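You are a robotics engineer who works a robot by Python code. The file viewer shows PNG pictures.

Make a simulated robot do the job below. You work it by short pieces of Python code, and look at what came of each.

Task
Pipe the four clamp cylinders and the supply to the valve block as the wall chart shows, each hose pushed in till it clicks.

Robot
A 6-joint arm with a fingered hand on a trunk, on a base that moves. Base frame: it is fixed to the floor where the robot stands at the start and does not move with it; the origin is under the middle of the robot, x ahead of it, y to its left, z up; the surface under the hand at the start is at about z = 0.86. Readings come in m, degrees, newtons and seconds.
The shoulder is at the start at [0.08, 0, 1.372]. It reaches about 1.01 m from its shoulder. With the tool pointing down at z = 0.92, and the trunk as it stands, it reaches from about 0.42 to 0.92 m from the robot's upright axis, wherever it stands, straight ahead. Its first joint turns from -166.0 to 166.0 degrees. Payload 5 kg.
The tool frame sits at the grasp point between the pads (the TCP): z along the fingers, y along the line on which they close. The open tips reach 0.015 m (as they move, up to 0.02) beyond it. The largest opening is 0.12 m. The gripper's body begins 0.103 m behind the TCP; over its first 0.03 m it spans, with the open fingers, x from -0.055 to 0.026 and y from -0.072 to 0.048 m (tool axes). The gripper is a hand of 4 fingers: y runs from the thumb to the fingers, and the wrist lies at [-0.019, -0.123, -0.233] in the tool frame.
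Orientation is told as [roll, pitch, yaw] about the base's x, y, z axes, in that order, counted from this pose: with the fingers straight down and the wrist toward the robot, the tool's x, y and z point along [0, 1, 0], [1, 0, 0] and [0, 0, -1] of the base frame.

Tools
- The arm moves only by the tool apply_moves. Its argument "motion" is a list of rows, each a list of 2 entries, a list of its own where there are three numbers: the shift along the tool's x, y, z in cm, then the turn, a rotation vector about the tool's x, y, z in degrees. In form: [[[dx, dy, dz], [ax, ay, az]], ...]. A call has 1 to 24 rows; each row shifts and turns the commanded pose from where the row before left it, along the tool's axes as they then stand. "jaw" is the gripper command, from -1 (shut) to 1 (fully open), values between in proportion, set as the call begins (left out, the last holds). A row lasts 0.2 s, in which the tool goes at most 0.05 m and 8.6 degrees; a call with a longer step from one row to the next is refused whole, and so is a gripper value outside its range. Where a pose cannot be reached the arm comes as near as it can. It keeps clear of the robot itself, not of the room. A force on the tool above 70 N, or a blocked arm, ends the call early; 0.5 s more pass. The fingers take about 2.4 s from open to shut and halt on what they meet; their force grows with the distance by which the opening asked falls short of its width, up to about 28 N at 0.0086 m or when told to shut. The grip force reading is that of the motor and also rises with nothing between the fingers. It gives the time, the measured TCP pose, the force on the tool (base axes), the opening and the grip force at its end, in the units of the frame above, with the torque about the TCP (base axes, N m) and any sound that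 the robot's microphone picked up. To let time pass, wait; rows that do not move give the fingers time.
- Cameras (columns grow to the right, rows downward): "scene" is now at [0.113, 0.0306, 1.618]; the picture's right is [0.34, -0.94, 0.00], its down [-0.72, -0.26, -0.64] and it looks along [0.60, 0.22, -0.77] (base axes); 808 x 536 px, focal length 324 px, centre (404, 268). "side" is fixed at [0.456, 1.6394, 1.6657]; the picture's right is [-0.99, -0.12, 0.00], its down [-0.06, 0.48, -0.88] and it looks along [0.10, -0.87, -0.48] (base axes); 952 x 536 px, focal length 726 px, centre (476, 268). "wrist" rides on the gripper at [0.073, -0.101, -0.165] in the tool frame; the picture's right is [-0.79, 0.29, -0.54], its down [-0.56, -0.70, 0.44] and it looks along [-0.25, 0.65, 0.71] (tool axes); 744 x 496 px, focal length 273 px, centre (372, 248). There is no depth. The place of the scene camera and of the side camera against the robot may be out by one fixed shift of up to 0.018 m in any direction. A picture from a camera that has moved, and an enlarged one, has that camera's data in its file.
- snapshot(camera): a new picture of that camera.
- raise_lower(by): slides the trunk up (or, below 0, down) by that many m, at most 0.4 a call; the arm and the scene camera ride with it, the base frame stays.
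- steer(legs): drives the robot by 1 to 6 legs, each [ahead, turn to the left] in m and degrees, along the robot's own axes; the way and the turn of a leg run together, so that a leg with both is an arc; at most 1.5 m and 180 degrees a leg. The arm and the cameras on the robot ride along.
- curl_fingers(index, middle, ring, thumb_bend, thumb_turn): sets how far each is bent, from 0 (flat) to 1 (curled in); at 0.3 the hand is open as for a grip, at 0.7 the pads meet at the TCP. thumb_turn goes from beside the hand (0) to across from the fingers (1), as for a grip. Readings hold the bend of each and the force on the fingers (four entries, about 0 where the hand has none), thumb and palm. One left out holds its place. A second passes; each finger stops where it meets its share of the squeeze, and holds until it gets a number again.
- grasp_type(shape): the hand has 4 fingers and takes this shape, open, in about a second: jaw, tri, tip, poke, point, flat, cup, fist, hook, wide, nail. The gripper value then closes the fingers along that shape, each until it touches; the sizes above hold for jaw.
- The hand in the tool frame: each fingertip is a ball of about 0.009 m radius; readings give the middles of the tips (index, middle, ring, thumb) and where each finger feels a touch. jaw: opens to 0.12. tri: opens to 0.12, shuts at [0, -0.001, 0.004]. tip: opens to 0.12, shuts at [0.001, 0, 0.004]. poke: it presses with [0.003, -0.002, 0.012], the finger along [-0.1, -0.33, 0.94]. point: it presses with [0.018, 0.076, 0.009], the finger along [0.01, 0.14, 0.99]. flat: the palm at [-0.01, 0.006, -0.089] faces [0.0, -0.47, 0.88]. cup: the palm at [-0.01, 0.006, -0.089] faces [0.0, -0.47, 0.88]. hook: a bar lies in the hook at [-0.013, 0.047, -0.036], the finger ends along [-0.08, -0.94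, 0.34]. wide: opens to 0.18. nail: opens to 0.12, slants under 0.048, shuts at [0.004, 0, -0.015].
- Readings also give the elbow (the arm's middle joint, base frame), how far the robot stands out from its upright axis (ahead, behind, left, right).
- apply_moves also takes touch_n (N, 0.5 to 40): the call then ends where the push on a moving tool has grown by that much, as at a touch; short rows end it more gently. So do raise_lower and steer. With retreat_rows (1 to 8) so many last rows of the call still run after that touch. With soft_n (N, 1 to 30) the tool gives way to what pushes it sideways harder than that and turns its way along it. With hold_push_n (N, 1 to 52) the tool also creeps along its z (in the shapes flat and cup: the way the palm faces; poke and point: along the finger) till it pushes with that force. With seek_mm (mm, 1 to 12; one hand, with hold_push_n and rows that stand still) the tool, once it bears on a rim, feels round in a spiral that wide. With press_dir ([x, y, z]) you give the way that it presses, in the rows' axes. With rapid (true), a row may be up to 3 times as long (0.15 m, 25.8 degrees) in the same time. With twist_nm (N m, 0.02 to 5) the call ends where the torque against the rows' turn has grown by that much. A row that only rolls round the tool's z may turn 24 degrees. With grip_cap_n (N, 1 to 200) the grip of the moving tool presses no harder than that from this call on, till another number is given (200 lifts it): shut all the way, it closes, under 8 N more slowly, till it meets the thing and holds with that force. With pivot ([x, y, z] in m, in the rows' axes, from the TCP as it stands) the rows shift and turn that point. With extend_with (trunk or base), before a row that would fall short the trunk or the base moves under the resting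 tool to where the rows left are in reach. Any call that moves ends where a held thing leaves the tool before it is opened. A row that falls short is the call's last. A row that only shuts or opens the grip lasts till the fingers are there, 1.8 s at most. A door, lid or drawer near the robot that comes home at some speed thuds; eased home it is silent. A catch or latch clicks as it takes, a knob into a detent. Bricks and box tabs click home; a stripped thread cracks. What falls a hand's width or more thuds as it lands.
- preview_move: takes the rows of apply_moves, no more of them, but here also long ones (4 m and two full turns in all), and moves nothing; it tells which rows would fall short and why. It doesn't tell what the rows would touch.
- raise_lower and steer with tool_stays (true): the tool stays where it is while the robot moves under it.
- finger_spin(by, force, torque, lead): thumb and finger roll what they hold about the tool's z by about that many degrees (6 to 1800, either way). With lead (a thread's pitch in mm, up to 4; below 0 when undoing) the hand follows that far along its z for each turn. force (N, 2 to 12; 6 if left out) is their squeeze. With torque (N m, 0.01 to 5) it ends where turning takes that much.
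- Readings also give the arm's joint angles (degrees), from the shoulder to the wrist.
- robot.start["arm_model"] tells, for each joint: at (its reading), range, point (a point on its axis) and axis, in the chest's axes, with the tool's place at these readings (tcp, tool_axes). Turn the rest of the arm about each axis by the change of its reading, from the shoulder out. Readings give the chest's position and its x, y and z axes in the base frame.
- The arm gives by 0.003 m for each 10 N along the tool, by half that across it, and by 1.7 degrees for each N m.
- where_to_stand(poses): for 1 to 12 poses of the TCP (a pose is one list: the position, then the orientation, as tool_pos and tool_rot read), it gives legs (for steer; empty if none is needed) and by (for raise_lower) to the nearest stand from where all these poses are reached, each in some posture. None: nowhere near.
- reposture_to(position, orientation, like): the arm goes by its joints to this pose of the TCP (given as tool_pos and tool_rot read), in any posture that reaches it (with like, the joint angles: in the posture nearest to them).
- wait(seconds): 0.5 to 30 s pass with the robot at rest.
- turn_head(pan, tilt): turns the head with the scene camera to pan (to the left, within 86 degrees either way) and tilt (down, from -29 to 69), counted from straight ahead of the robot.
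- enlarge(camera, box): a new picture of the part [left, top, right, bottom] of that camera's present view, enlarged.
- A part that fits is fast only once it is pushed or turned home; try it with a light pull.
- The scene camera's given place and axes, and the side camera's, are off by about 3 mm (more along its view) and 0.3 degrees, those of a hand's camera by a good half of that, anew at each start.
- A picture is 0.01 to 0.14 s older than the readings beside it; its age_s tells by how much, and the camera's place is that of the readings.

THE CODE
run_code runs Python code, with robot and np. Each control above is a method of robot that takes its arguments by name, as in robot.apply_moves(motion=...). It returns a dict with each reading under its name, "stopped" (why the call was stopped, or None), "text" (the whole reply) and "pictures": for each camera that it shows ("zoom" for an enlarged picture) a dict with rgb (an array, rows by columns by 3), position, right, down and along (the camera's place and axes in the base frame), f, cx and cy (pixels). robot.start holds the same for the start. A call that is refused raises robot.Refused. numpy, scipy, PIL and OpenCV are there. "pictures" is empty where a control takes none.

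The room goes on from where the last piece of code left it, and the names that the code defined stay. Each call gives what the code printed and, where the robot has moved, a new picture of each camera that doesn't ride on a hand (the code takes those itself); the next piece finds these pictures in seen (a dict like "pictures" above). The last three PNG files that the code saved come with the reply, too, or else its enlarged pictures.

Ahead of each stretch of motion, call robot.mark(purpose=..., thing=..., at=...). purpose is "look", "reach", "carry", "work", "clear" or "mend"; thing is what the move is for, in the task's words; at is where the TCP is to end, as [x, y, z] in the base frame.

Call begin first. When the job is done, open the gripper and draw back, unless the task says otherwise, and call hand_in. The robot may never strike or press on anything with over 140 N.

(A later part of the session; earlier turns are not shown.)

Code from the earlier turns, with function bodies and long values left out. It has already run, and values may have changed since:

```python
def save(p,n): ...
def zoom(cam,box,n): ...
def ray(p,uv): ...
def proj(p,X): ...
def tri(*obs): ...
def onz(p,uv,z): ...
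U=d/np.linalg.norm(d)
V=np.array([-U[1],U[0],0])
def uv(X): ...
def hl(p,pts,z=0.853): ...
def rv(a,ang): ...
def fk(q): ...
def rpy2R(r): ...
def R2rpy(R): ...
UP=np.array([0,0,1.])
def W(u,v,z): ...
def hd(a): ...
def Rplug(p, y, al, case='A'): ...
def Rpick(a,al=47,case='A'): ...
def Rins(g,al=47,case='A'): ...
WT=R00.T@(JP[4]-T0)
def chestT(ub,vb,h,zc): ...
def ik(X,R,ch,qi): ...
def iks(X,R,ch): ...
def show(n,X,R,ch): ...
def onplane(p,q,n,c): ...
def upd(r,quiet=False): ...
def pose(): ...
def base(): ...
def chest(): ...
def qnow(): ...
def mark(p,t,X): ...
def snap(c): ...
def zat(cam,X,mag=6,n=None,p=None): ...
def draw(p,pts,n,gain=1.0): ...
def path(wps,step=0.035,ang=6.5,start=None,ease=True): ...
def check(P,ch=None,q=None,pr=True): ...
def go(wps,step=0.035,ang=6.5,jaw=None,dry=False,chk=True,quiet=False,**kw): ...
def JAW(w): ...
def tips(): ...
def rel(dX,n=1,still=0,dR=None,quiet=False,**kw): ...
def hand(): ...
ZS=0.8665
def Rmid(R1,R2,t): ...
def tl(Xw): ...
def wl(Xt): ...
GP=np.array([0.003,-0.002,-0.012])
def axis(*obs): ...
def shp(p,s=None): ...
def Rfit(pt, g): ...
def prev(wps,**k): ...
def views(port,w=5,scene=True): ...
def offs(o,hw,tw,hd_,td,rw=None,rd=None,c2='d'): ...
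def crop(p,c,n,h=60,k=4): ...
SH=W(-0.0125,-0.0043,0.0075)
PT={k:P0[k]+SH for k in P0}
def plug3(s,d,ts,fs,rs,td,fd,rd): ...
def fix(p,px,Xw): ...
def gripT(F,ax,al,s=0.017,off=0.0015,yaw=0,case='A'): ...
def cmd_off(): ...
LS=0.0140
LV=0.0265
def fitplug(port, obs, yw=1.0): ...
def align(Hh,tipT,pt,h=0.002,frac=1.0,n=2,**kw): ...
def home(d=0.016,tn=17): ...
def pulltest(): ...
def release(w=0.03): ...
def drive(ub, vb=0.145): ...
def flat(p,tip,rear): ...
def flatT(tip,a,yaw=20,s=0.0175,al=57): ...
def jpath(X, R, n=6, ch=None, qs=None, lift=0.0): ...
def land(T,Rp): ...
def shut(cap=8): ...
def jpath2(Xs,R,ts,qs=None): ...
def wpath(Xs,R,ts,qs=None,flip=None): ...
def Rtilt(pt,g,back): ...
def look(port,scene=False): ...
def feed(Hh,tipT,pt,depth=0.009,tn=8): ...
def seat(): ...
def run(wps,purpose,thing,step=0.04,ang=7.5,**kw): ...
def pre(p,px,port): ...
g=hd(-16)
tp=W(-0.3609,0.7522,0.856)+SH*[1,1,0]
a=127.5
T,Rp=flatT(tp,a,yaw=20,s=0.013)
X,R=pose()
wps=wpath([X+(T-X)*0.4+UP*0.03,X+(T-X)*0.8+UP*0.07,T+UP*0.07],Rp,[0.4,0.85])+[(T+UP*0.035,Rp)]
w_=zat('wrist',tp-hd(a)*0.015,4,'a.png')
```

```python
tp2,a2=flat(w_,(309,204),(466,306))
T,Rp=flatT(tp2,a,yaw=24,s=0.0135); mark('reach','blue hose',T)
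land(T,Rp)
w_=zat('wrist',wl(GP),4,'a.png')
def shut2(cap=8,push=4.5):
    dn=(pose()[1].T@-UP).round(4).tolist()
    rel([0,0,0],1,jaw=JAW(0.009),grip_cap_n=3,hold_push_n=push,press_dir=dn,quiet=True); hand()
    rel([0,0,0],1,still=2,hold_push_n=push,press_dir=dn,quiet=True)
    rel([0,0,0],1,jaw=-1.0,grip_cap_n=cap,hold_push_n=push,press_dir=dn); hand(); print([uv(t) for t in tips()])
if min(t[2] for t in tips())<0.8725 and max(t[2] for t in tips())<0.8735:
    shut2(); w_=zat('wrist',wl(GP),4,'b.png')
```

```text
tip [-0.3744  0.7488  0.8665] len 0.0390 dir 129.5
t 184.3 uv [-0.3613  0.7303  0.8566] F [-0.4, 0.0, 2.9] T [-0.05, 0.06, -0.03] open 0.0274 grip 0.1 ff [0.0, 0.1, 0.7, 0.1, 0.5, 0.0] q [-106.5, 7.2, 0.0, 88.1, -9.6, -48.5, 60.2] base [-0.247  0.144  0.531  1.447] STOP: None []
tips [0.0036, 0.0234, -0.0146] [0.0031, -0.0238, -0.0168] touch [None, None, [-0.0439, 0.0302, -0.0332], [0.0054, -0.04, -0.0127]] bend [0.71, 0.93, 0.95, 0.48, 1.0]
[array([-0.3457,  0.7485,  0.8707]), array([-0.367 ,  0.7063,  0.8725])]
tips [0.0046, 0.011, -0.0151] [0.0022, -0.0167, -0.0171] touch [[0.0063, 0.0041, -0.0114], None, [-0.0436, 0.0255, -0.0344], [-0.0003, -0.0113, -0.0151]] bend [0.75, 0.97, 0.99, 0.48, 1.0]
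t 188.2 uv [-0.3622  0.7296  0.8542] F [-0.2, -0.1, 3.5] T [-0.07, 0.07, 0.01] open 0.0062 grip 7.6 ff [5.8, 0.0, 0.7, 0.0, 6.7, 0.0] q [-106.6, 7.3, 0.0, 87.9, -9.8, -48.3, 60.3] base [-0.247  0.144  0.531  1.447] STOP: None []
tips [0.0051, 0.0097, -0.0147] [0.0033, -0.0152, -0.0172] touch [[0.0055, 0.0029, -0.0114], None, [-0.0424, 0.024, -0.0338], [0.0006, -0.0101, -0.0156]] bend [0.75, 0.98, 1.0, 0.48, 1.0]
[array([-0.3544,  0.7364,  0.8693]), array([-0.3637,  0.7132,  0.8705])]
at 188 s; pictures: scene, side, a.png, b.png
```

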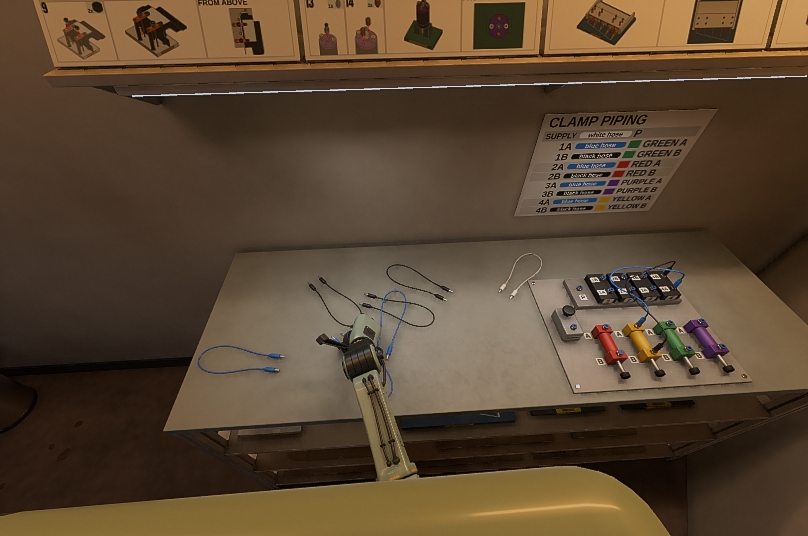

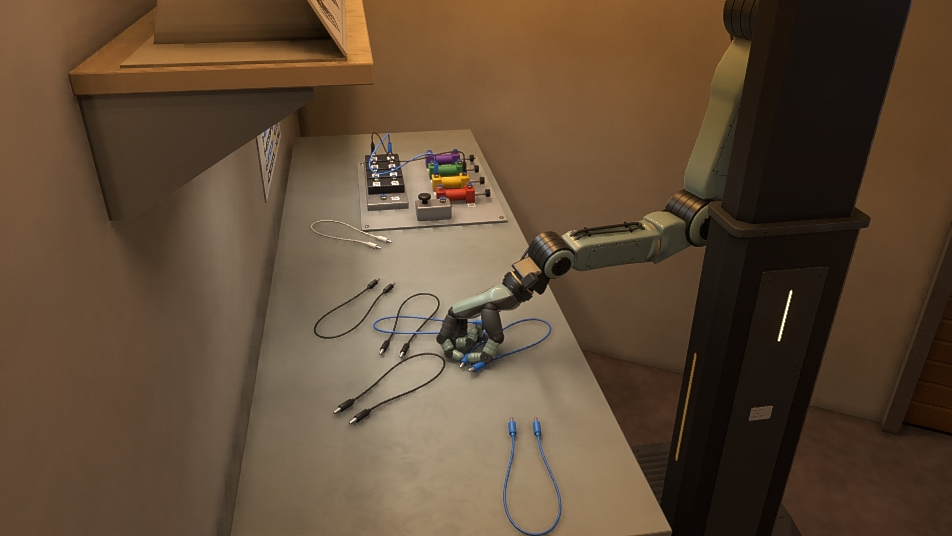

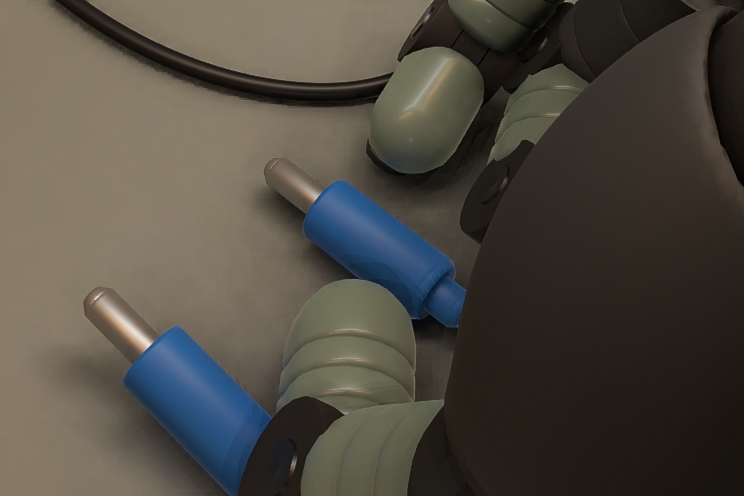

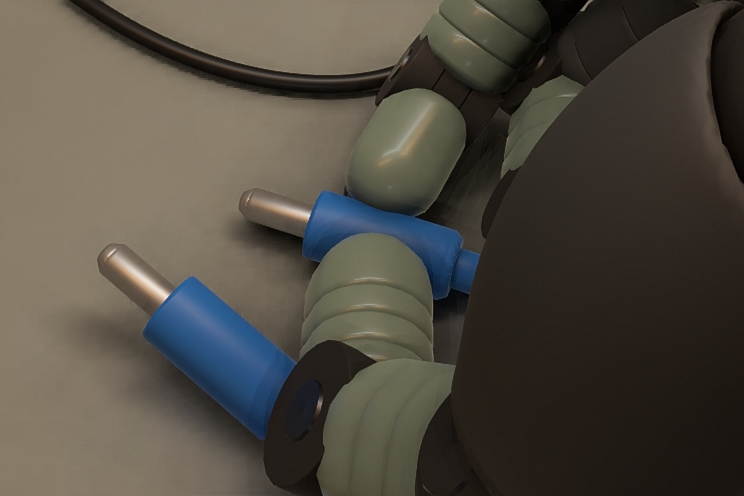

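```python
PT0=np.array([np.sin(np.radians(67)),0,np.cos(np.radians(67))]); TIP0=np.array([0.028,-0.002,0.001])
X,R=pose(); Ri=Rfit(PT0,80)
Xs=[X+UP*0.07,X+UP*0.19-V*0.01,X+UP*0.32+U*0.04-V*0.02,W(-0.22,0.70,1.25),W(-0.06,0.69,1.27)]
wps=wpath(Xs,Ri,[0.03,0.12,0.3,0.65])
run(wps,'carry','blue hose'); hand()
mark('carry','blue hose',pose()[0]+U*0.72+UP*0.11)
upd(robot.raise_lower(by=0.11),True)
w_=zat('wrist',wl(GP+[0.01,0,0.007]),5,'a.png')
```

```text
to [-59.  23. 131.  56. -94. -98.]
rows 24 maxerr 0.0000 maxstep [3. 1. 6. 4. 3. 8.] qmin [-107.    4.   88.  -10.  -94.  -98.] qmax [-59.  23. 137.  56. -48.  60.] end [-59.  23. 131.  56. -94. -98.] elbow min z 1.04 end elbow [-0.07  0.31  1.09]
t 193.5 uv [-0.0597  0.6891  1.2692] F [0.3, -0.4, -0.3] T [0.01, -0.01, 0.02] open 0.0039 grip 3.6 ff [4.1, 0.0, 0.2, 0.0, 3.9, 0.0] q [-58.4, 23.0, 0.0, 131.5, 56.0, -94.5, -97.7] base [-0.247  0.144  0.531  1.447] STOP: None []
tips [0.0061, 0.0101, -0.014] [0.0029, -0.0149, -0.0155] touch [[0.0015, 0.0033, -0.0077], None, None, [0.0018, -0.0075, -0.0103]] bend [0.75, 0.98, 1.0, 0.48, 1.0]
at 196 s; pictures: scene, side, a.png
```

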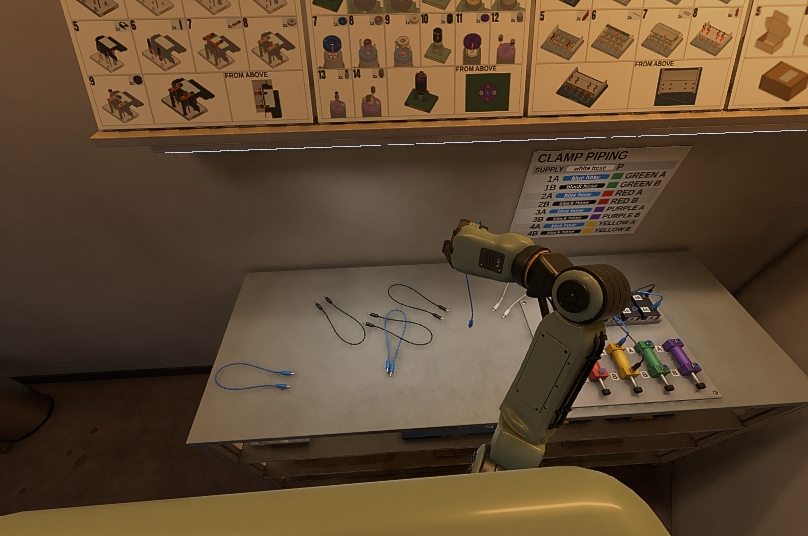

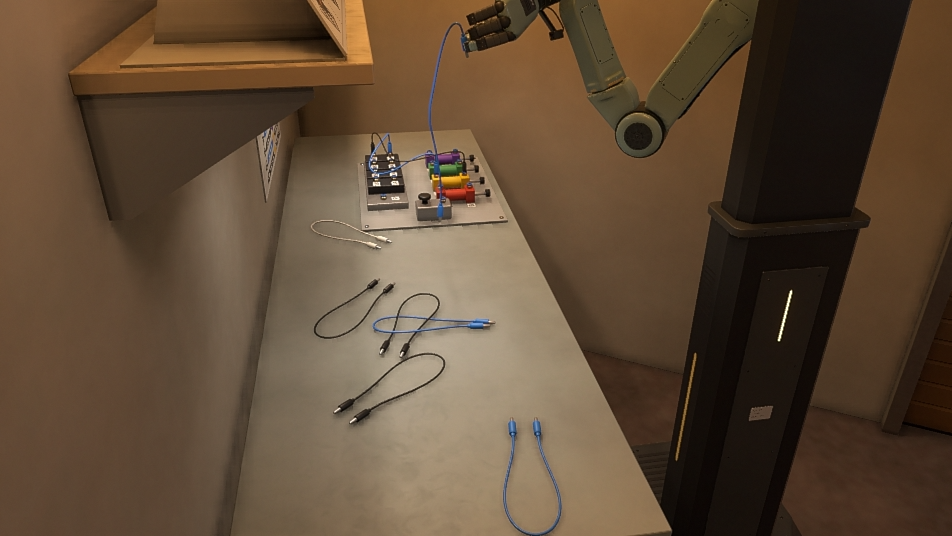

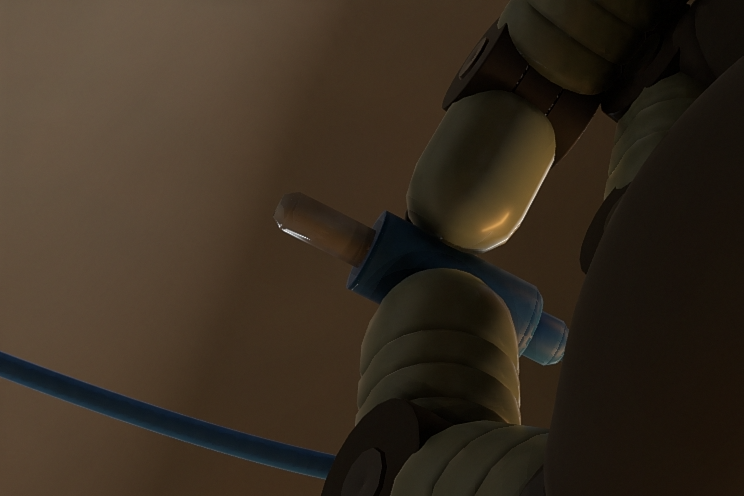

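```python
print(uv(tri((shp(seen['scene']),(471,328)),(shp(seen['side']),(441,221)))[0]),uv(pose()[0]))
rel([0,0,0],1,grip_cap_n=200); hand()
w_=zat('wrist',wl(GP+[0.01,0,0.007]),5,'a.png'); d_=zat('side',wl(GP)-SH,6); d_=crop(d_,wl(GP+[0.005,0,0])-SH,'b.png',70,3)
```

```text
[0.0032 0.7258 0.9841] [-0.0605  0.6889  1.3787]
t 199.1 uv [-0.0607  0.6893  1.379 ] F [-0.5, -0.4, -0.6] T [0.03, 0.0, 0.0] open 0.0037 grip 12.5 ff [10.8, 0.0, 0.0, 0.0, 11.3, 0.0] q [-58.4, 23.0, 0.0, 131.4, 55.9, -94.4, -97.6] base [-0.247  0.144  0.531  1.558] STOP: None []
tips [0.0047, 0.0101, -0.0141] [0.0015, -0.014, -0.0165] touch [[0.0008, 0.0043, -0.0076], None, None, [0.0005, -0.0062, -0.0084]] bend [0.75, 0.99, 1.0, 0.48, 1.0]
at 200 s; pictures: scene, side, a.png, b.png
```

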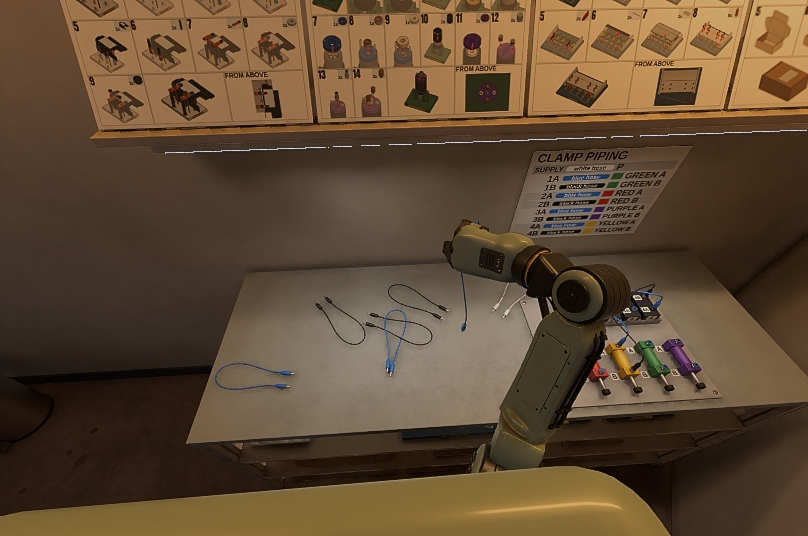

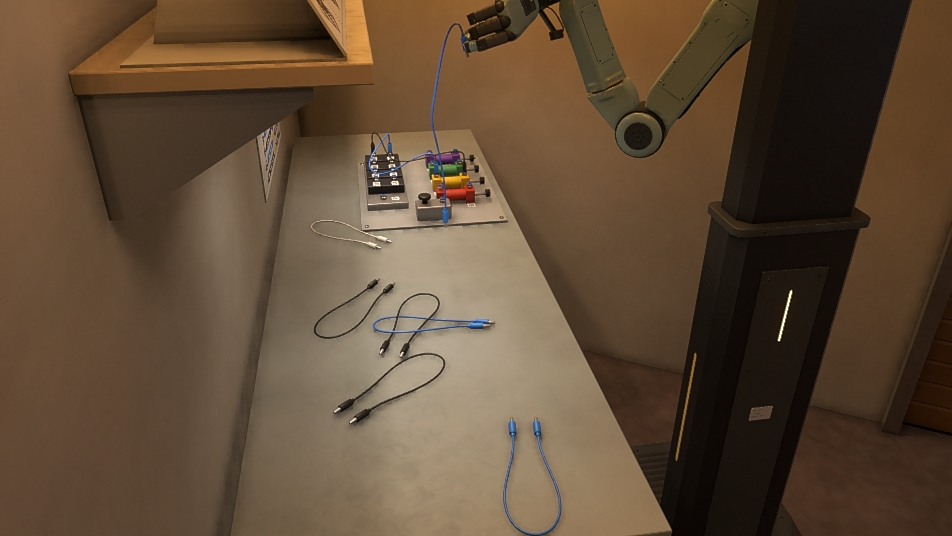

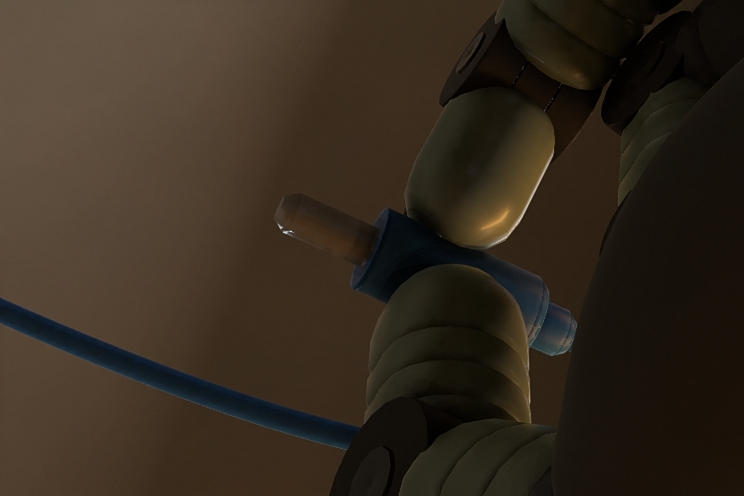

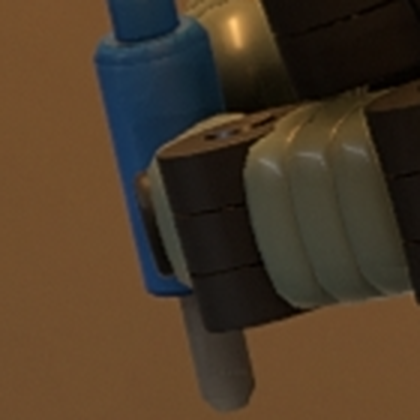

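```python
_,tipT,pt=fitplug(None,[(w_,0,None,{0:(279,207),LS:(371,249)}),(d_,1,None,{0:(231,410),LS+LV:(151,45)})])
X,R=pose()
run([(X+UP*0.05+U*0.05,R)],'carry','blue hose',step=0.025)
mark('carry','blue hose',pose()[0]+U*0.73)
drive(0.48)
upd(robot.raise_lower(by=-0.16),True); hand()
w_=zat('wrist',wl(GP+[0.01,0,0.007]),5,'a.png')
```

```text
tipT [ 0.0281 -0.0051 -0.0056] alpha 79.4 skew -5.4 sd [0.2 0.4 0.5 1.  1.1] chi 4.2 grip from front 0.0125 off 0.0050
rows 5 maxerr 0.0000 maxstep [2. 3. 1. 2. 1. 1.] qmin [-59.  23. 128.  56. -99. -98.] qmax [-52.  32. 132.  62. -94. -95.] end [-52.  32. 128.  62. -99. -95.] elbow min z 1.20 end elbow [-0.02  0.34  1.23]
t 201.1 uv [-0.0109  0.6887  1.4291] F [-0.2, 0.8, -0.2] T [0.03, 0.02, 0.02] open 0.0029 grip 12.3 ff [12.0, 0.0, 0.0, 0.1, 11.1, 0.1] q [-52.4, 32.2, 0.0, 127.5, 61.9, -99.2, -94.4] base [-0.247  0.144  0.531  1.558] STOP: None []
t 205.4 uv [0.7113 0.7011 1.4282] F [-0.1, -0.1, -0.5] T [0.04, 0.01, 0.01] open 0.0026 grip 13.0 ff [13.4, 0.0, 0.0, 0.0, 13.2, 0.0] q [-52.4, 32.1, 0.0, 127.5, 61.9, -99.1, -94.4] base [0.476 0.154 1.231 1.558] STOP: None []
tips [0.0049, 0.0093, -0.0139] [0.0028, -0.0136, -0.0163] touch [[0.0004, 0.0025, -0.0085], None, None, [0.0011, -0.007, -0.0096]] bend [0.75, 1.0, 1.0, 0.48, 1.0]
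at 208 s; pictures: scene, side, a.png
```

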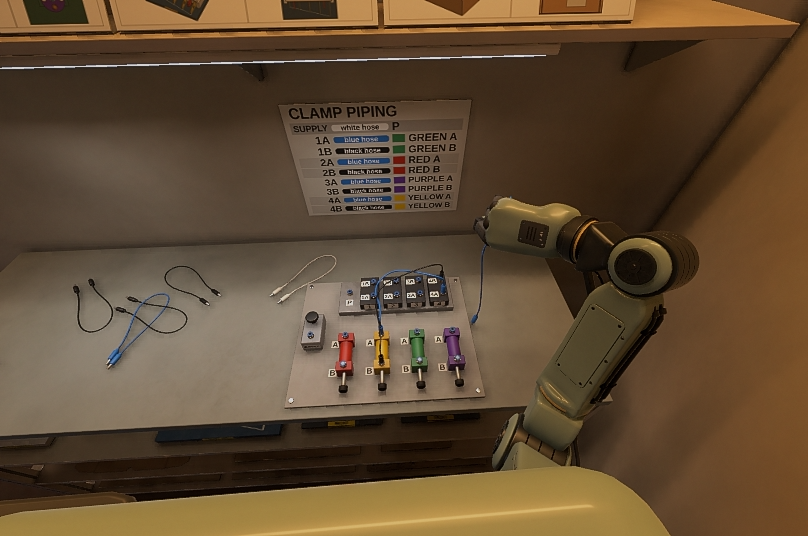

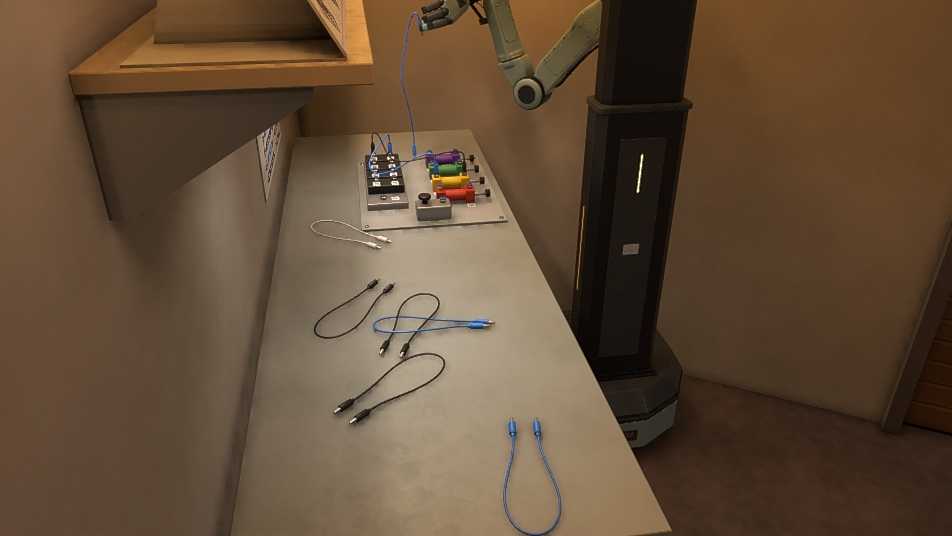

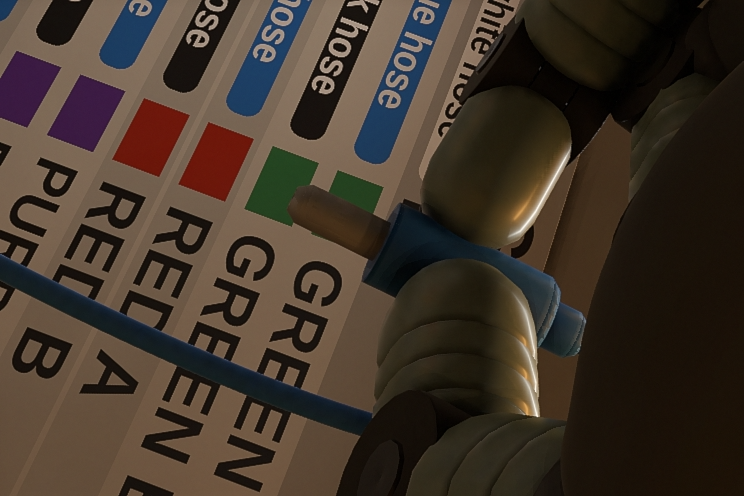

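```python
X,R=pose(); Ri=Rtilt(pt,80,-2); T=PT['PA']+UP*0.02-Ri@tipT
wps=[(W(0.74,0.84,1.275),R),(W(0.745,0.95,1.262),R),(W(0.74,0.94,1.235),R),(W(0.70,0.83,1.22),Rmid(R,Ri,0.3)),(W(0.67,0.73,1.16),Rmid(R,Ri,0.6)),(W(0.655,0.68,1.07),Ri),(T+UP*0.025,Ri),(T,Ri)]
run(wps,'carry','blue hose',step=0.025); hand()
o=look('PA')
```

```text
rows 32 maxerr 0.0000 maxstep [1. 4. 7. 2. 3. 5.] qmin [ -63.   -4.   77.   53.  -99. -150.] qmax [-52.  53. 127.  75. -62. -94.] end [ -58.   -4.  106.   75.  -62. -150.] elbow min z 0.99 end elbow [0.56 0.16 0.99]
t 218.9 uv [0.6501 0.6956 0.9662] F [0.1, 0.0, 0.4] T [0.01, 0.0, -0.02] open 0.0024 grip 12.3 ff [13.5, 0.1, 0.0, 0.1, 13.6, 0.1] q [-58.0, -3.9, 0.0, 106.2, 75.5, -61.9, -150.2] base [0.476 0.154 1.231 1.397] STOP: None []
tips [0.0049, 0.0092, -0.0136] [0.0031, -0.0137, -0.016] touch [[0.0013, 0.0031, -0.0082], None, None, [0.001, -0.0087, -0.0105]] bend [0.75, 1.0, 1.0, 0.48, 1.0]
at 219 s; pictures: scene, side, a.png, b.png
```

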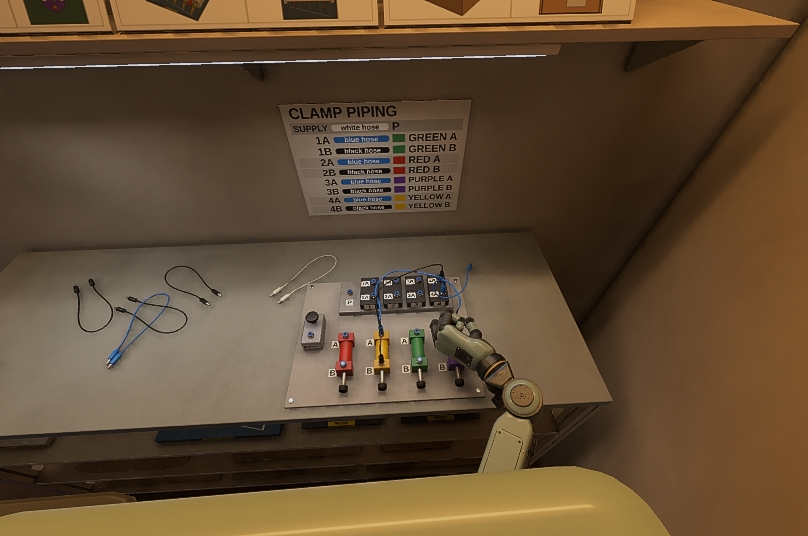

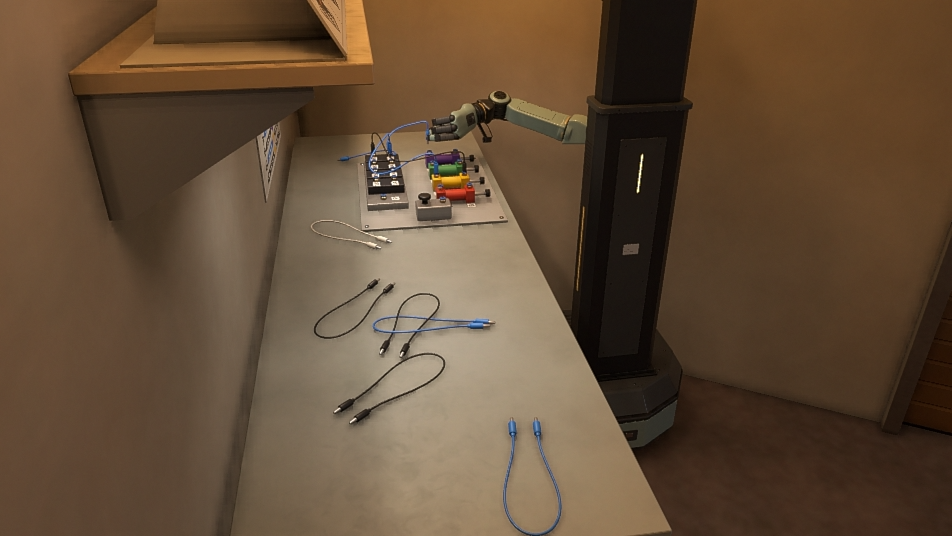

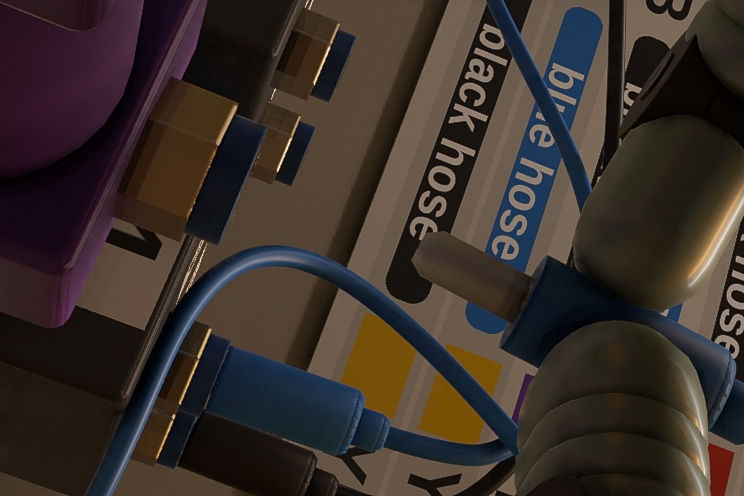

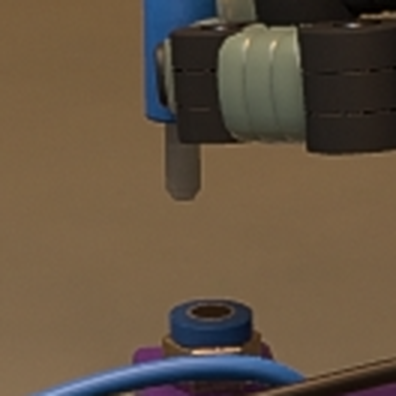

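```python
Hh,tipT,pt=fitplug('PA',[(o['w'],0,(241.5,185),{0:(415,250),LS:(524,303)}),(o['d'],1,(210,311),{0:(183,199),LS:(181,118)})])
mark('carry','blue hose',pose()[0]-UP*0.017)
align(Hh,tipT,pt,0.004,0.6,3)
o=look('PA')
```

```text
tipT [ 0.0279 -0.0002 -0.0017] alpha 75.1 skew 2.1 sd [0.2 0.3 0.4 2.3 1.5] chi 3.4 grip from front 0.0126 off 0.0066
hole [0.6483 0.684  0.9177] map diff [-0.0014 -0.0005 -0.0013] hole-tip [ 0.0019 -0.0043 -0.0217] axis [-0.1224  0.0631 -0.9905]
t 220.0 uv [0.6505 0.6926 0.9474] F [0.7, 0.6, -0.2] T [-0.02, 0.01, 0.0] open 0.0024 grip 12.7 ff [13.4, 0.1, 0.0, 0.1, 13.7, 0.2] q [-58.5, -4.2, 0.0, 106.0, 71.2, -62.2, -151.0] base [0.476 0.154 1.231 1.397] STOP: None []
at 220 s; pictures: scene, side, a.png, b.png
```

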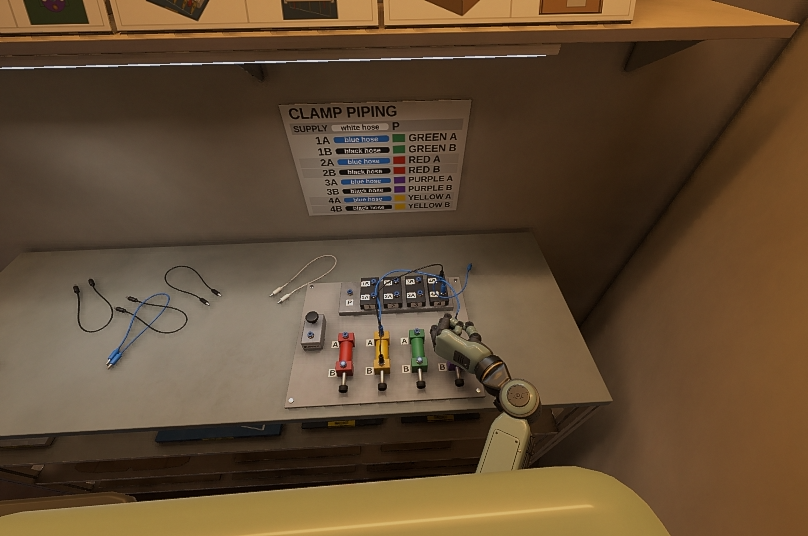

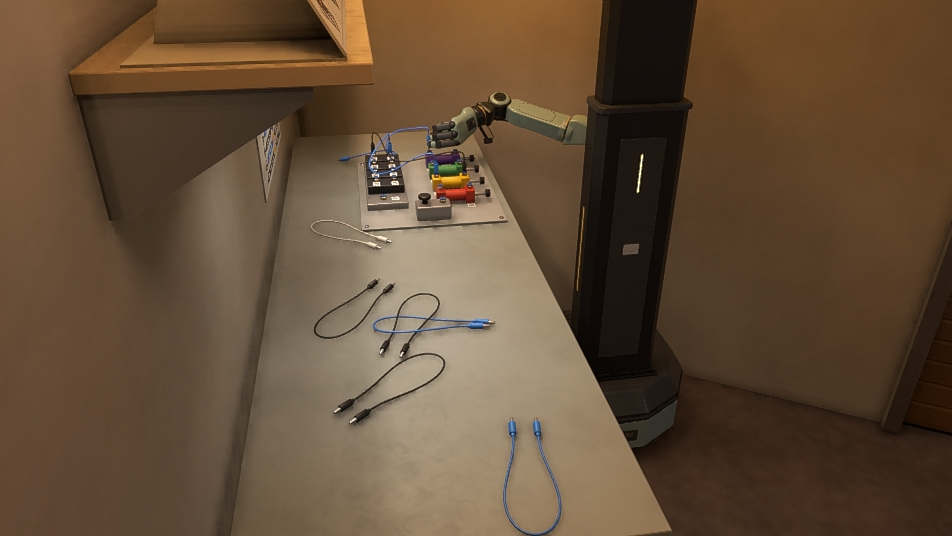

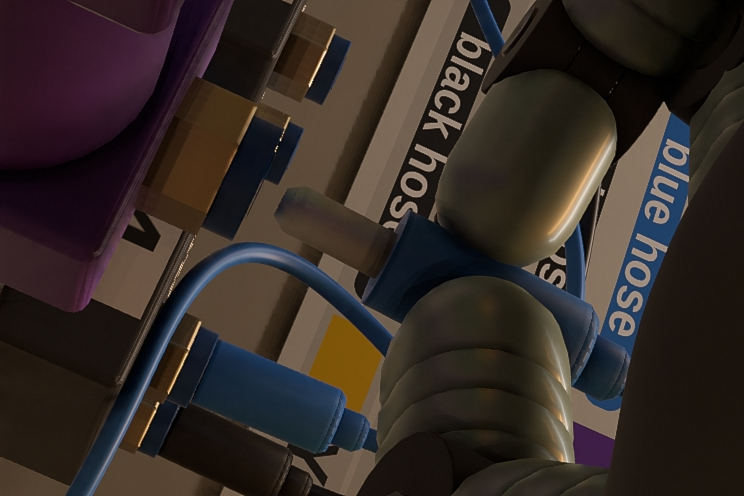

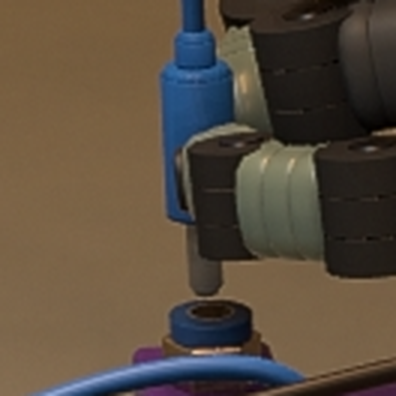

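```python
Hh,tipT,pt=fitplug('PA',[(o['w'],0,(256,184),{0:(278,204),LS:(386,258),LS+LV+0.005:(619,378)}),(o['d'],1,(210,311),{0:(206,294),LS:(202,215),LS+LV+0.005:(193,37)})])
def insert(port,thing,Hh,tipT,pt,tip3=0):
    X,R=pose(); z0=X[2]+(Hh-X-R@tipT)[2]; mark('work',thing,X+(Hh-X-R@tipT)-UP*0.014)
    r=feed(Hh,tipT,pt,0.009,8); dep=z0-pose()[0][2]; print('depth %.4f'%dep)
    if r['stopped'] or dep<0.0055: print('NOT IN'); return False
    if tip3: rel(-UP*0.002,2,dR=pose()[1][:,1]*tip3,quiet=True)
    return seat()
ok=insert('PA','blue hose',Hh,tipT,pt); o=look('PA')
if ok:
    X,R=pose(); g=hd(80); mark('clear','blue hose',X-g*0.04+UP*0.07)
    release(0.028); X,R=pose()
    go([(X-g*0.025+UP*0.014,R),(X-g*0.04+UP*0.08,R)],step=0.02)
    s_=zat('scene',W(0.72,0.90,0.87),6,'b.png'); d_=zat('side',W(0.76,0.93,0.88),6,'c.png')
```

```text
tipT [ 0.0269 -0.0008 -0.0015] alpha 76.8 skew 1.7 sd [0.2 0.3 0.4 0.7 0.6] chi 3.4 grip from front 0.0113 off 0.0078
hole [0.6486 0.6841 0.9183] map diff [-0.0011 -0.0004 -0.0007] hole-tip [-0.0009 -0.0006 -0.0034] axis [-0.0493 -0.0079 -0.9988]
t 222.2 uv [0.6484 0.6922 0.9337] F [0.6, -2.3, 3.5] T [-0.04, 0.0, 0.08] open 0.002 grip 27.8 ff [24.4, 0.1, 0.1, 0.1, 26.4, 0.1] q [-58.7, -4.6, 0.0, 104.2, 72.2, -61.2, -153.5] base [0.476 0.154 1.231 1.397] STOP: None []
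tips [0.0052, 0.0099, -0.0141] [0.0008, -0.0136, -0.0167] touch [[0.0022, 0.0027, -0.0073], None, None, [0.0024, -0.0083, -0.0087]] bend [0.75, 1.0, 1.0, 0.48, 1.0]
depth 0.0103
t 224.2 uv [0.6491 0.6921 0.9262] F [0.4, -2.2, 19.1] T [0.02, 0.13, 0.01] open 0.002 grip 28.0 ff [29.7, 0.0, 0.0, 0.0, 29.7, 0.0] q [-58.7, -4.5, 0.0, 102.5, 73.4, -60.5, -155.6] base [0.476 0.154 1.231 1.398] STOP: None ['heard: snap']
tips [0.0054, 0.0103, -0.0134] [0.0003, -0.0127, -0.0168] touch [[0.002, 0.0041, -0.0079], None, None, [-0.0009, -0.007, -0.0096]] bend [0.75, 1.0, 1.0, 0.48, 1.0]
t 225.4 uv [0.6481 0.6923 0.93  ] F [2.0, -2.8, -7.7] T [0.01, -0.11, 0.01] open 0.0011 grip 28.0 ff [26.7, 0.0, 0.0, 0.1, 31.4, 0.1] q [-58.7, -4.7, 0.0, 103.6, 72.5, -61.0, -154.3] base [0.476 0.154 1.231 1.398] STOP: None []
holds True
opened 0.028 [0.1, 0.3, 0.5] 226.9
rows 7 maxerr 0.0000 maxstep [1. 2. 3. 1. 1. 3.] qmin [ -59.   -9.  103.   68.  -68. -155.] qmax [ -56.   -5.  120.   73.  -61. -141.] end [ -56.   -8.  120.   68.  -68. -141.] elbow min z 0.99 end elbow [0.55 0.14 0.99]
t 228.8 uv [0.6399 0.6532 1.0083] F [-1.3, 0.0, -0.2] T [0.01, 0.04, -0.04] open 0.028 grip 0.1 ff [0.1, 0.0, 0.0, 0.1, 0.0, 0.0] q [-56.3, -8.1, 0.0, 120.3, 67.6, -67.7, -141.3] base [0.476 0.154 1.231 1.398] STOP: None []
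at 229 s; pictures: scene, side, a.png, b.png, c.png
```

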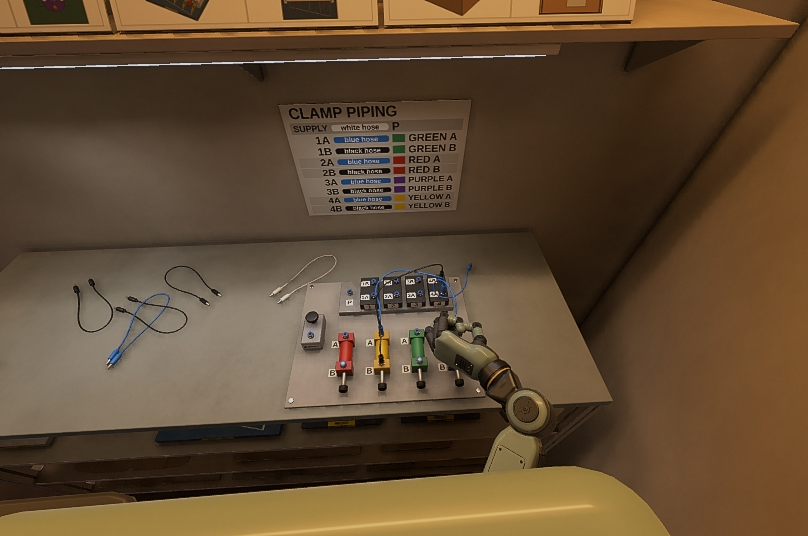

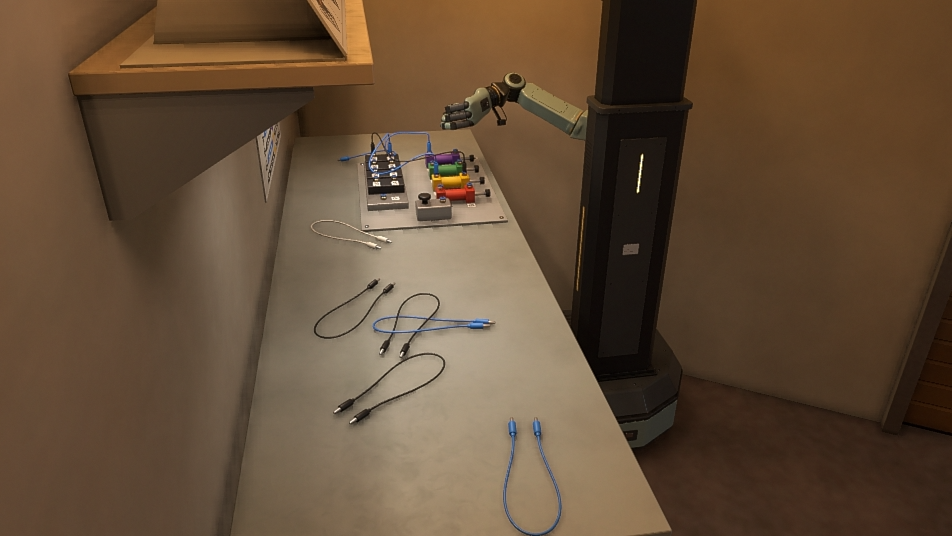

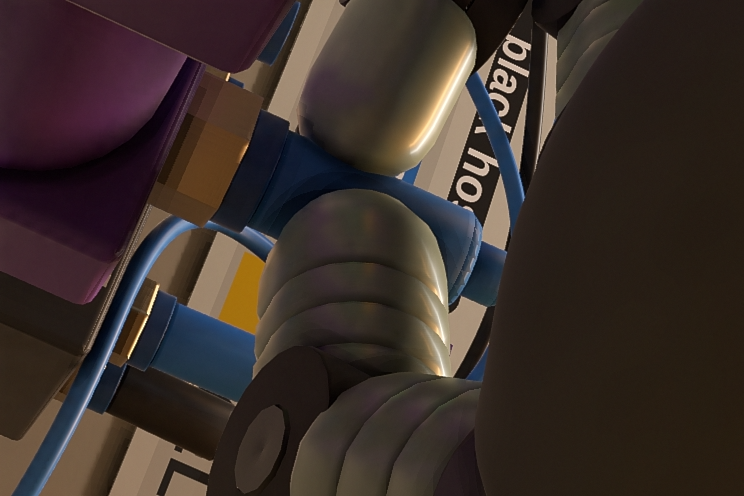

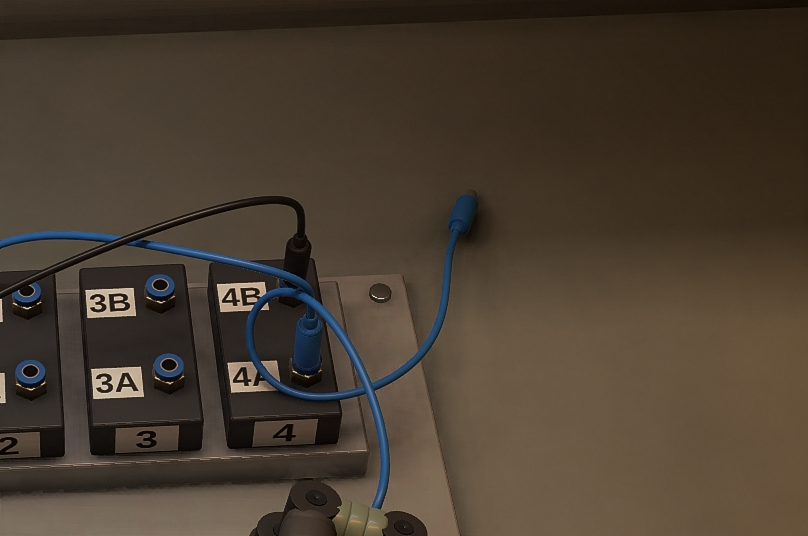

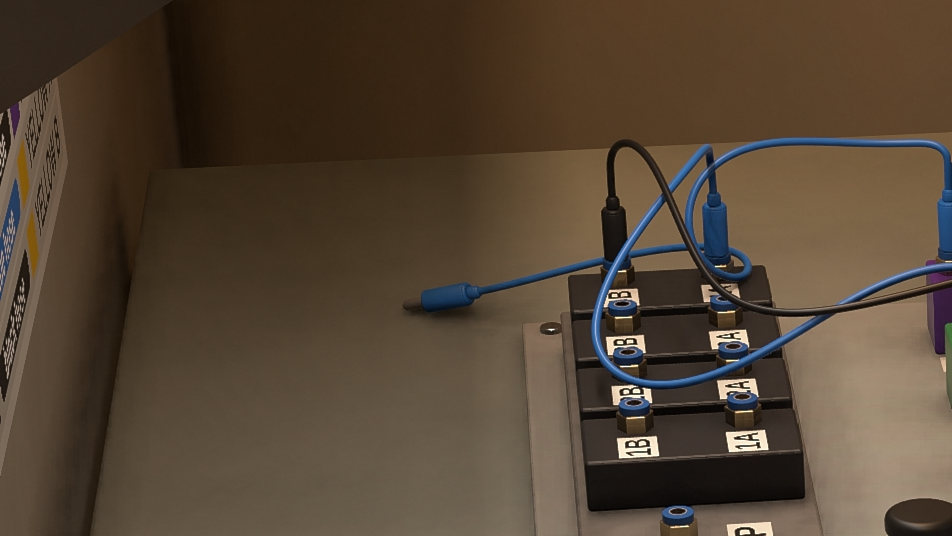

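```python
sf=fix(s_,(169,365),PT['3A']+W(-0.0005,-0.0008,-0.001)); df=fix(d_,(623,305),PT['3B']+W(-0.0005,-0.0008,-0.001))
T_,F_,B_,ax=plug3(sf,df,(472,191),(468,199),(459,226),(403,306),(423,301),(470,294))
tp=T_.copy(); tp[2]=ZS; a=np.degrees(np.arctan2(ax@V,ax@U))
T,Rp=flatT(tp,a,yaw=18,s=0.0135); print(uv(T))
for zc in (1.398,1.3): show('pick',T,Rp,chestT(*base()[:3],zc))
```

```text
tip [0.7595 0.9654 0.8639] [0.0, 0.0] front [0.7545 0.9549 0.8682] [0.5, 0.5] rear [0.7439 0.9298 0.8744] [0.4, 0.4] dir 66.1 slant 14.7
[0.7504 0.9448 0.8564]
pick wrist [0.61 0.81 1.04] dist 0.752 []
pick wrist [0.61 0.81 1.04] dist 0.711 [([-84, 46, 50, -41, -69, 108], [0.58, 0.47, 1.05]), ([-84, 46, 50, 139, 69, -72], [0.58, 0.47, 1.05])]
at 229 s; pictures: none, as the robot has not moved
```

```python
print(uv(pose()[0]), qnow())
```

```text
[0.6399 0.6532 1.0083] [ -56.3   -8.1  120.3   67.6  -67.7 -141.3]
at 229 s; pictures: none, as the robot has not moved
```

```python
s_=snap('scene'); d_=snap('side'); save(s_,'a.png'); save(d_,'b.png')
```

```text
at 229 s; pictures: a.png, b.png
```

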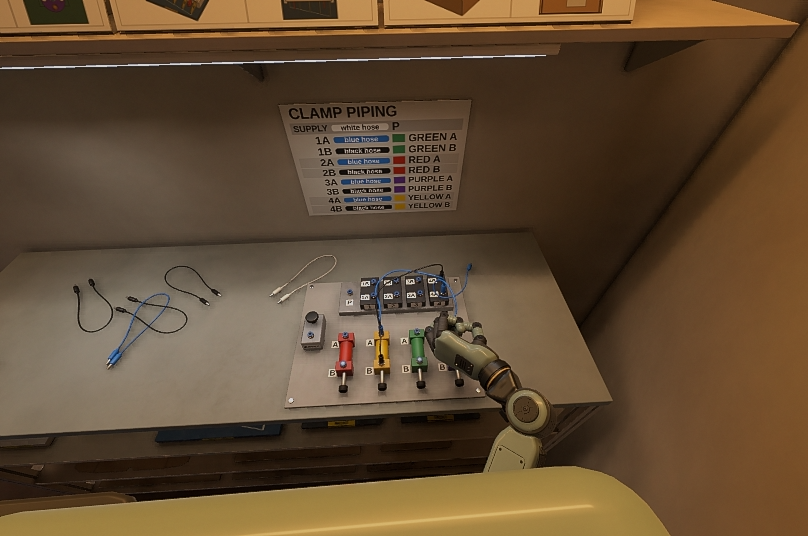

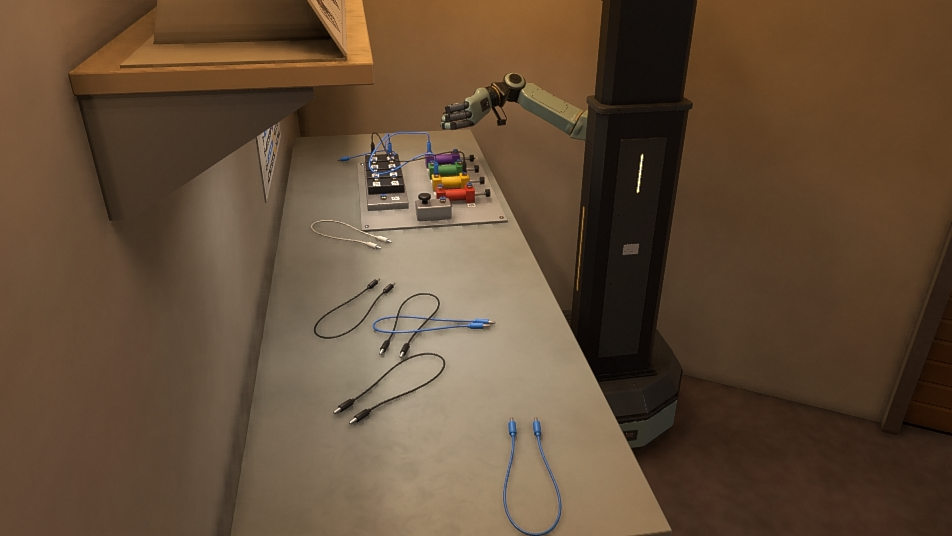

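```python
print(uv(T),uv(tp),a)
X,R=pose()
Hv=T+UP*0.135
Xs=[W(0.655,0.68,1.08),W(0.68,0.74,1.13),W(0.71,0.81,1.13),W(0.735,0.88,1.09),W(0.748,0.93,1.03),Hv]
wps=wpath(Xs,Rp,[0.06,0.3,0.58,0.83,0.97])
P=go(wps,step=0.04,ang=7.5,dry=True)
print(len(P))
for X_,R_ in P[::3]:
    print(uv(X_).round(3),'wrist',uv(X_+R_@WT).round(3),'cam',uv(X_+R_@np.array([0.073,-0.101,-0.165])).round(3))
z=zat('scene',W(0.62,0.85,0.92)-SH,4,'a.png')
```

```text
[0.7504 0.9448 0.8564] [0.7595 0.9654 0.8665] 66.10557519014353
to [-84.  47.  54. -39. -73. 104.]
rows 29 maxerr 0.0000 maxstep [ 2.  5. 11.  5.  2. 12.] qmin [ -84.   -8.   54.  -39.  -74. -141.] qmax [-56.  47. 128.  67. -66. 104.] end [-84.  47.  54. -39. -73. 104.] elbow min z 0.99 end elbow [0.58 0.48 1.15]
30
[0.64  0.653 1.008] wrist [0.723 0.414 1.082] cam [0.707 0.46  0.976]
[0.656 0.682 1.082] wrist [0.725 0.436 1.151] cam [0.708 0.485 1.046]
[0.67  0.716 1.119] wrist [0.714 0.47  1.207] cam [0.674 0.51  1.104]
[0.683 0.746 1.13 ] wrist [0.706 0.506 1.237] cam [0.644 0.543 1.145]
[0.694 0.772 1.13 ] wrist [0.696 0.534 1.245] cam [0.619 0.584 1.172]
[0.705 0.797 1.13 ] wrist [0.689 0.566 1.259] cam [0.607 0.632 1.208]
[0.715 0.824 1.128] wrist [0.679 0.6   1.264] cam [0.605 0.686 1.236]
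[0.726 0.851 1.112] wrist [0.662 0.638 1.254] cam [0.611 0.743 1.245]
[0.736 0.885 1.086] wrist [0.647 0.689 1.239] cam [0.628 0.804 1.243]
[0.748 0.929 1.031] wrist [0.62  0.77  1.199] cam [0.644 0.884 1.204]
at 229 s; pictures: a.png
```

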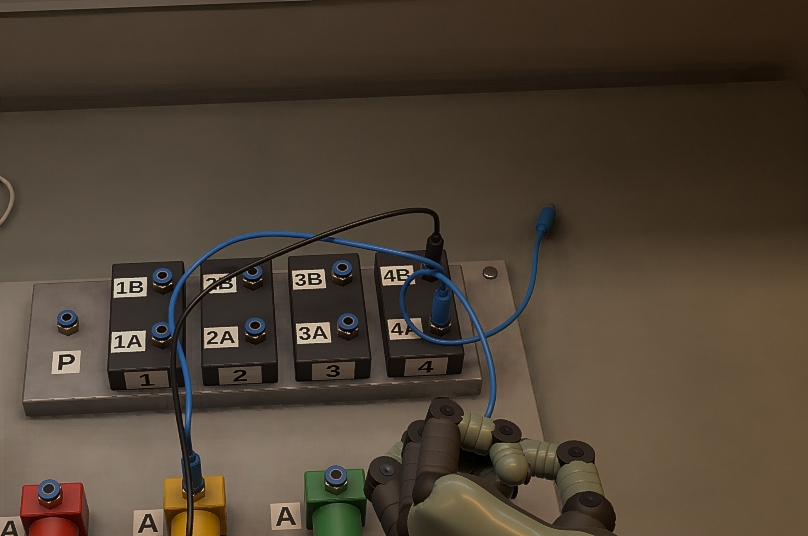

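```python
run(wps,'reach','blue hose, free end',step=0.04,ang=7.5,jaw=JAW(0.028))
mark('reach','blue hose, free end',T+UP*0.035)
upd(robot.raise_lower(by=-0.10))
w_=zat('wrist',tp-hd(a)*0.015,4,'a.png')
print(proj(w_,tp),proj(w_,tp-hd(a)*(LS+LV)))
print(chest()[0])
```

```text
rows 29 maxerr 0.0000 maxstep [ 2.  5. 11.  5.  2. 12.] qmin [ -84.   -8.   54.  -39.  -74. -141.] qmax [-56.  47. 128.  67. -66. 104.] end [-84.  47.  54. -39. -73. 104.] elbow min z 0.99 end elbow [0.58 0.48 1.15]
t 235.7 uv [0.7515 0.9456 0.9934] F [0.7, -0.3, -0.3] T [-0.03, -0.02, 0.02] open 0.028 grip 0.1 ff [0.0, 0.0, 0.0, 0.1, 0.1, 0.0] q [-84.0, 46.8, 0.0, 54.8, -39.4, -73.4, 104.1] base [0.476 0.154 1.231 1.398] STOP: None []
t 237.5 uv [0.751  0.9455 0.8931] F [-0.3, -0.2, 0.6] T [0.01, -0.01, 0.01] open 0.028 grip 0.1 ff [0.0, 0.1, 0.0, 0.1, 0.1, 0.0] q [-84.0, 46.8, 0.0, 54.8, -39.4, -73.4, 104.0] base [0.476 0.154 1.231 1.298] STOP: None []
[315.5383 211.8497] [477.7228 319.0751]
[ 0.2767 -0.4146  1.2977]
at 238 s; pictures: scene, side, a.png
```

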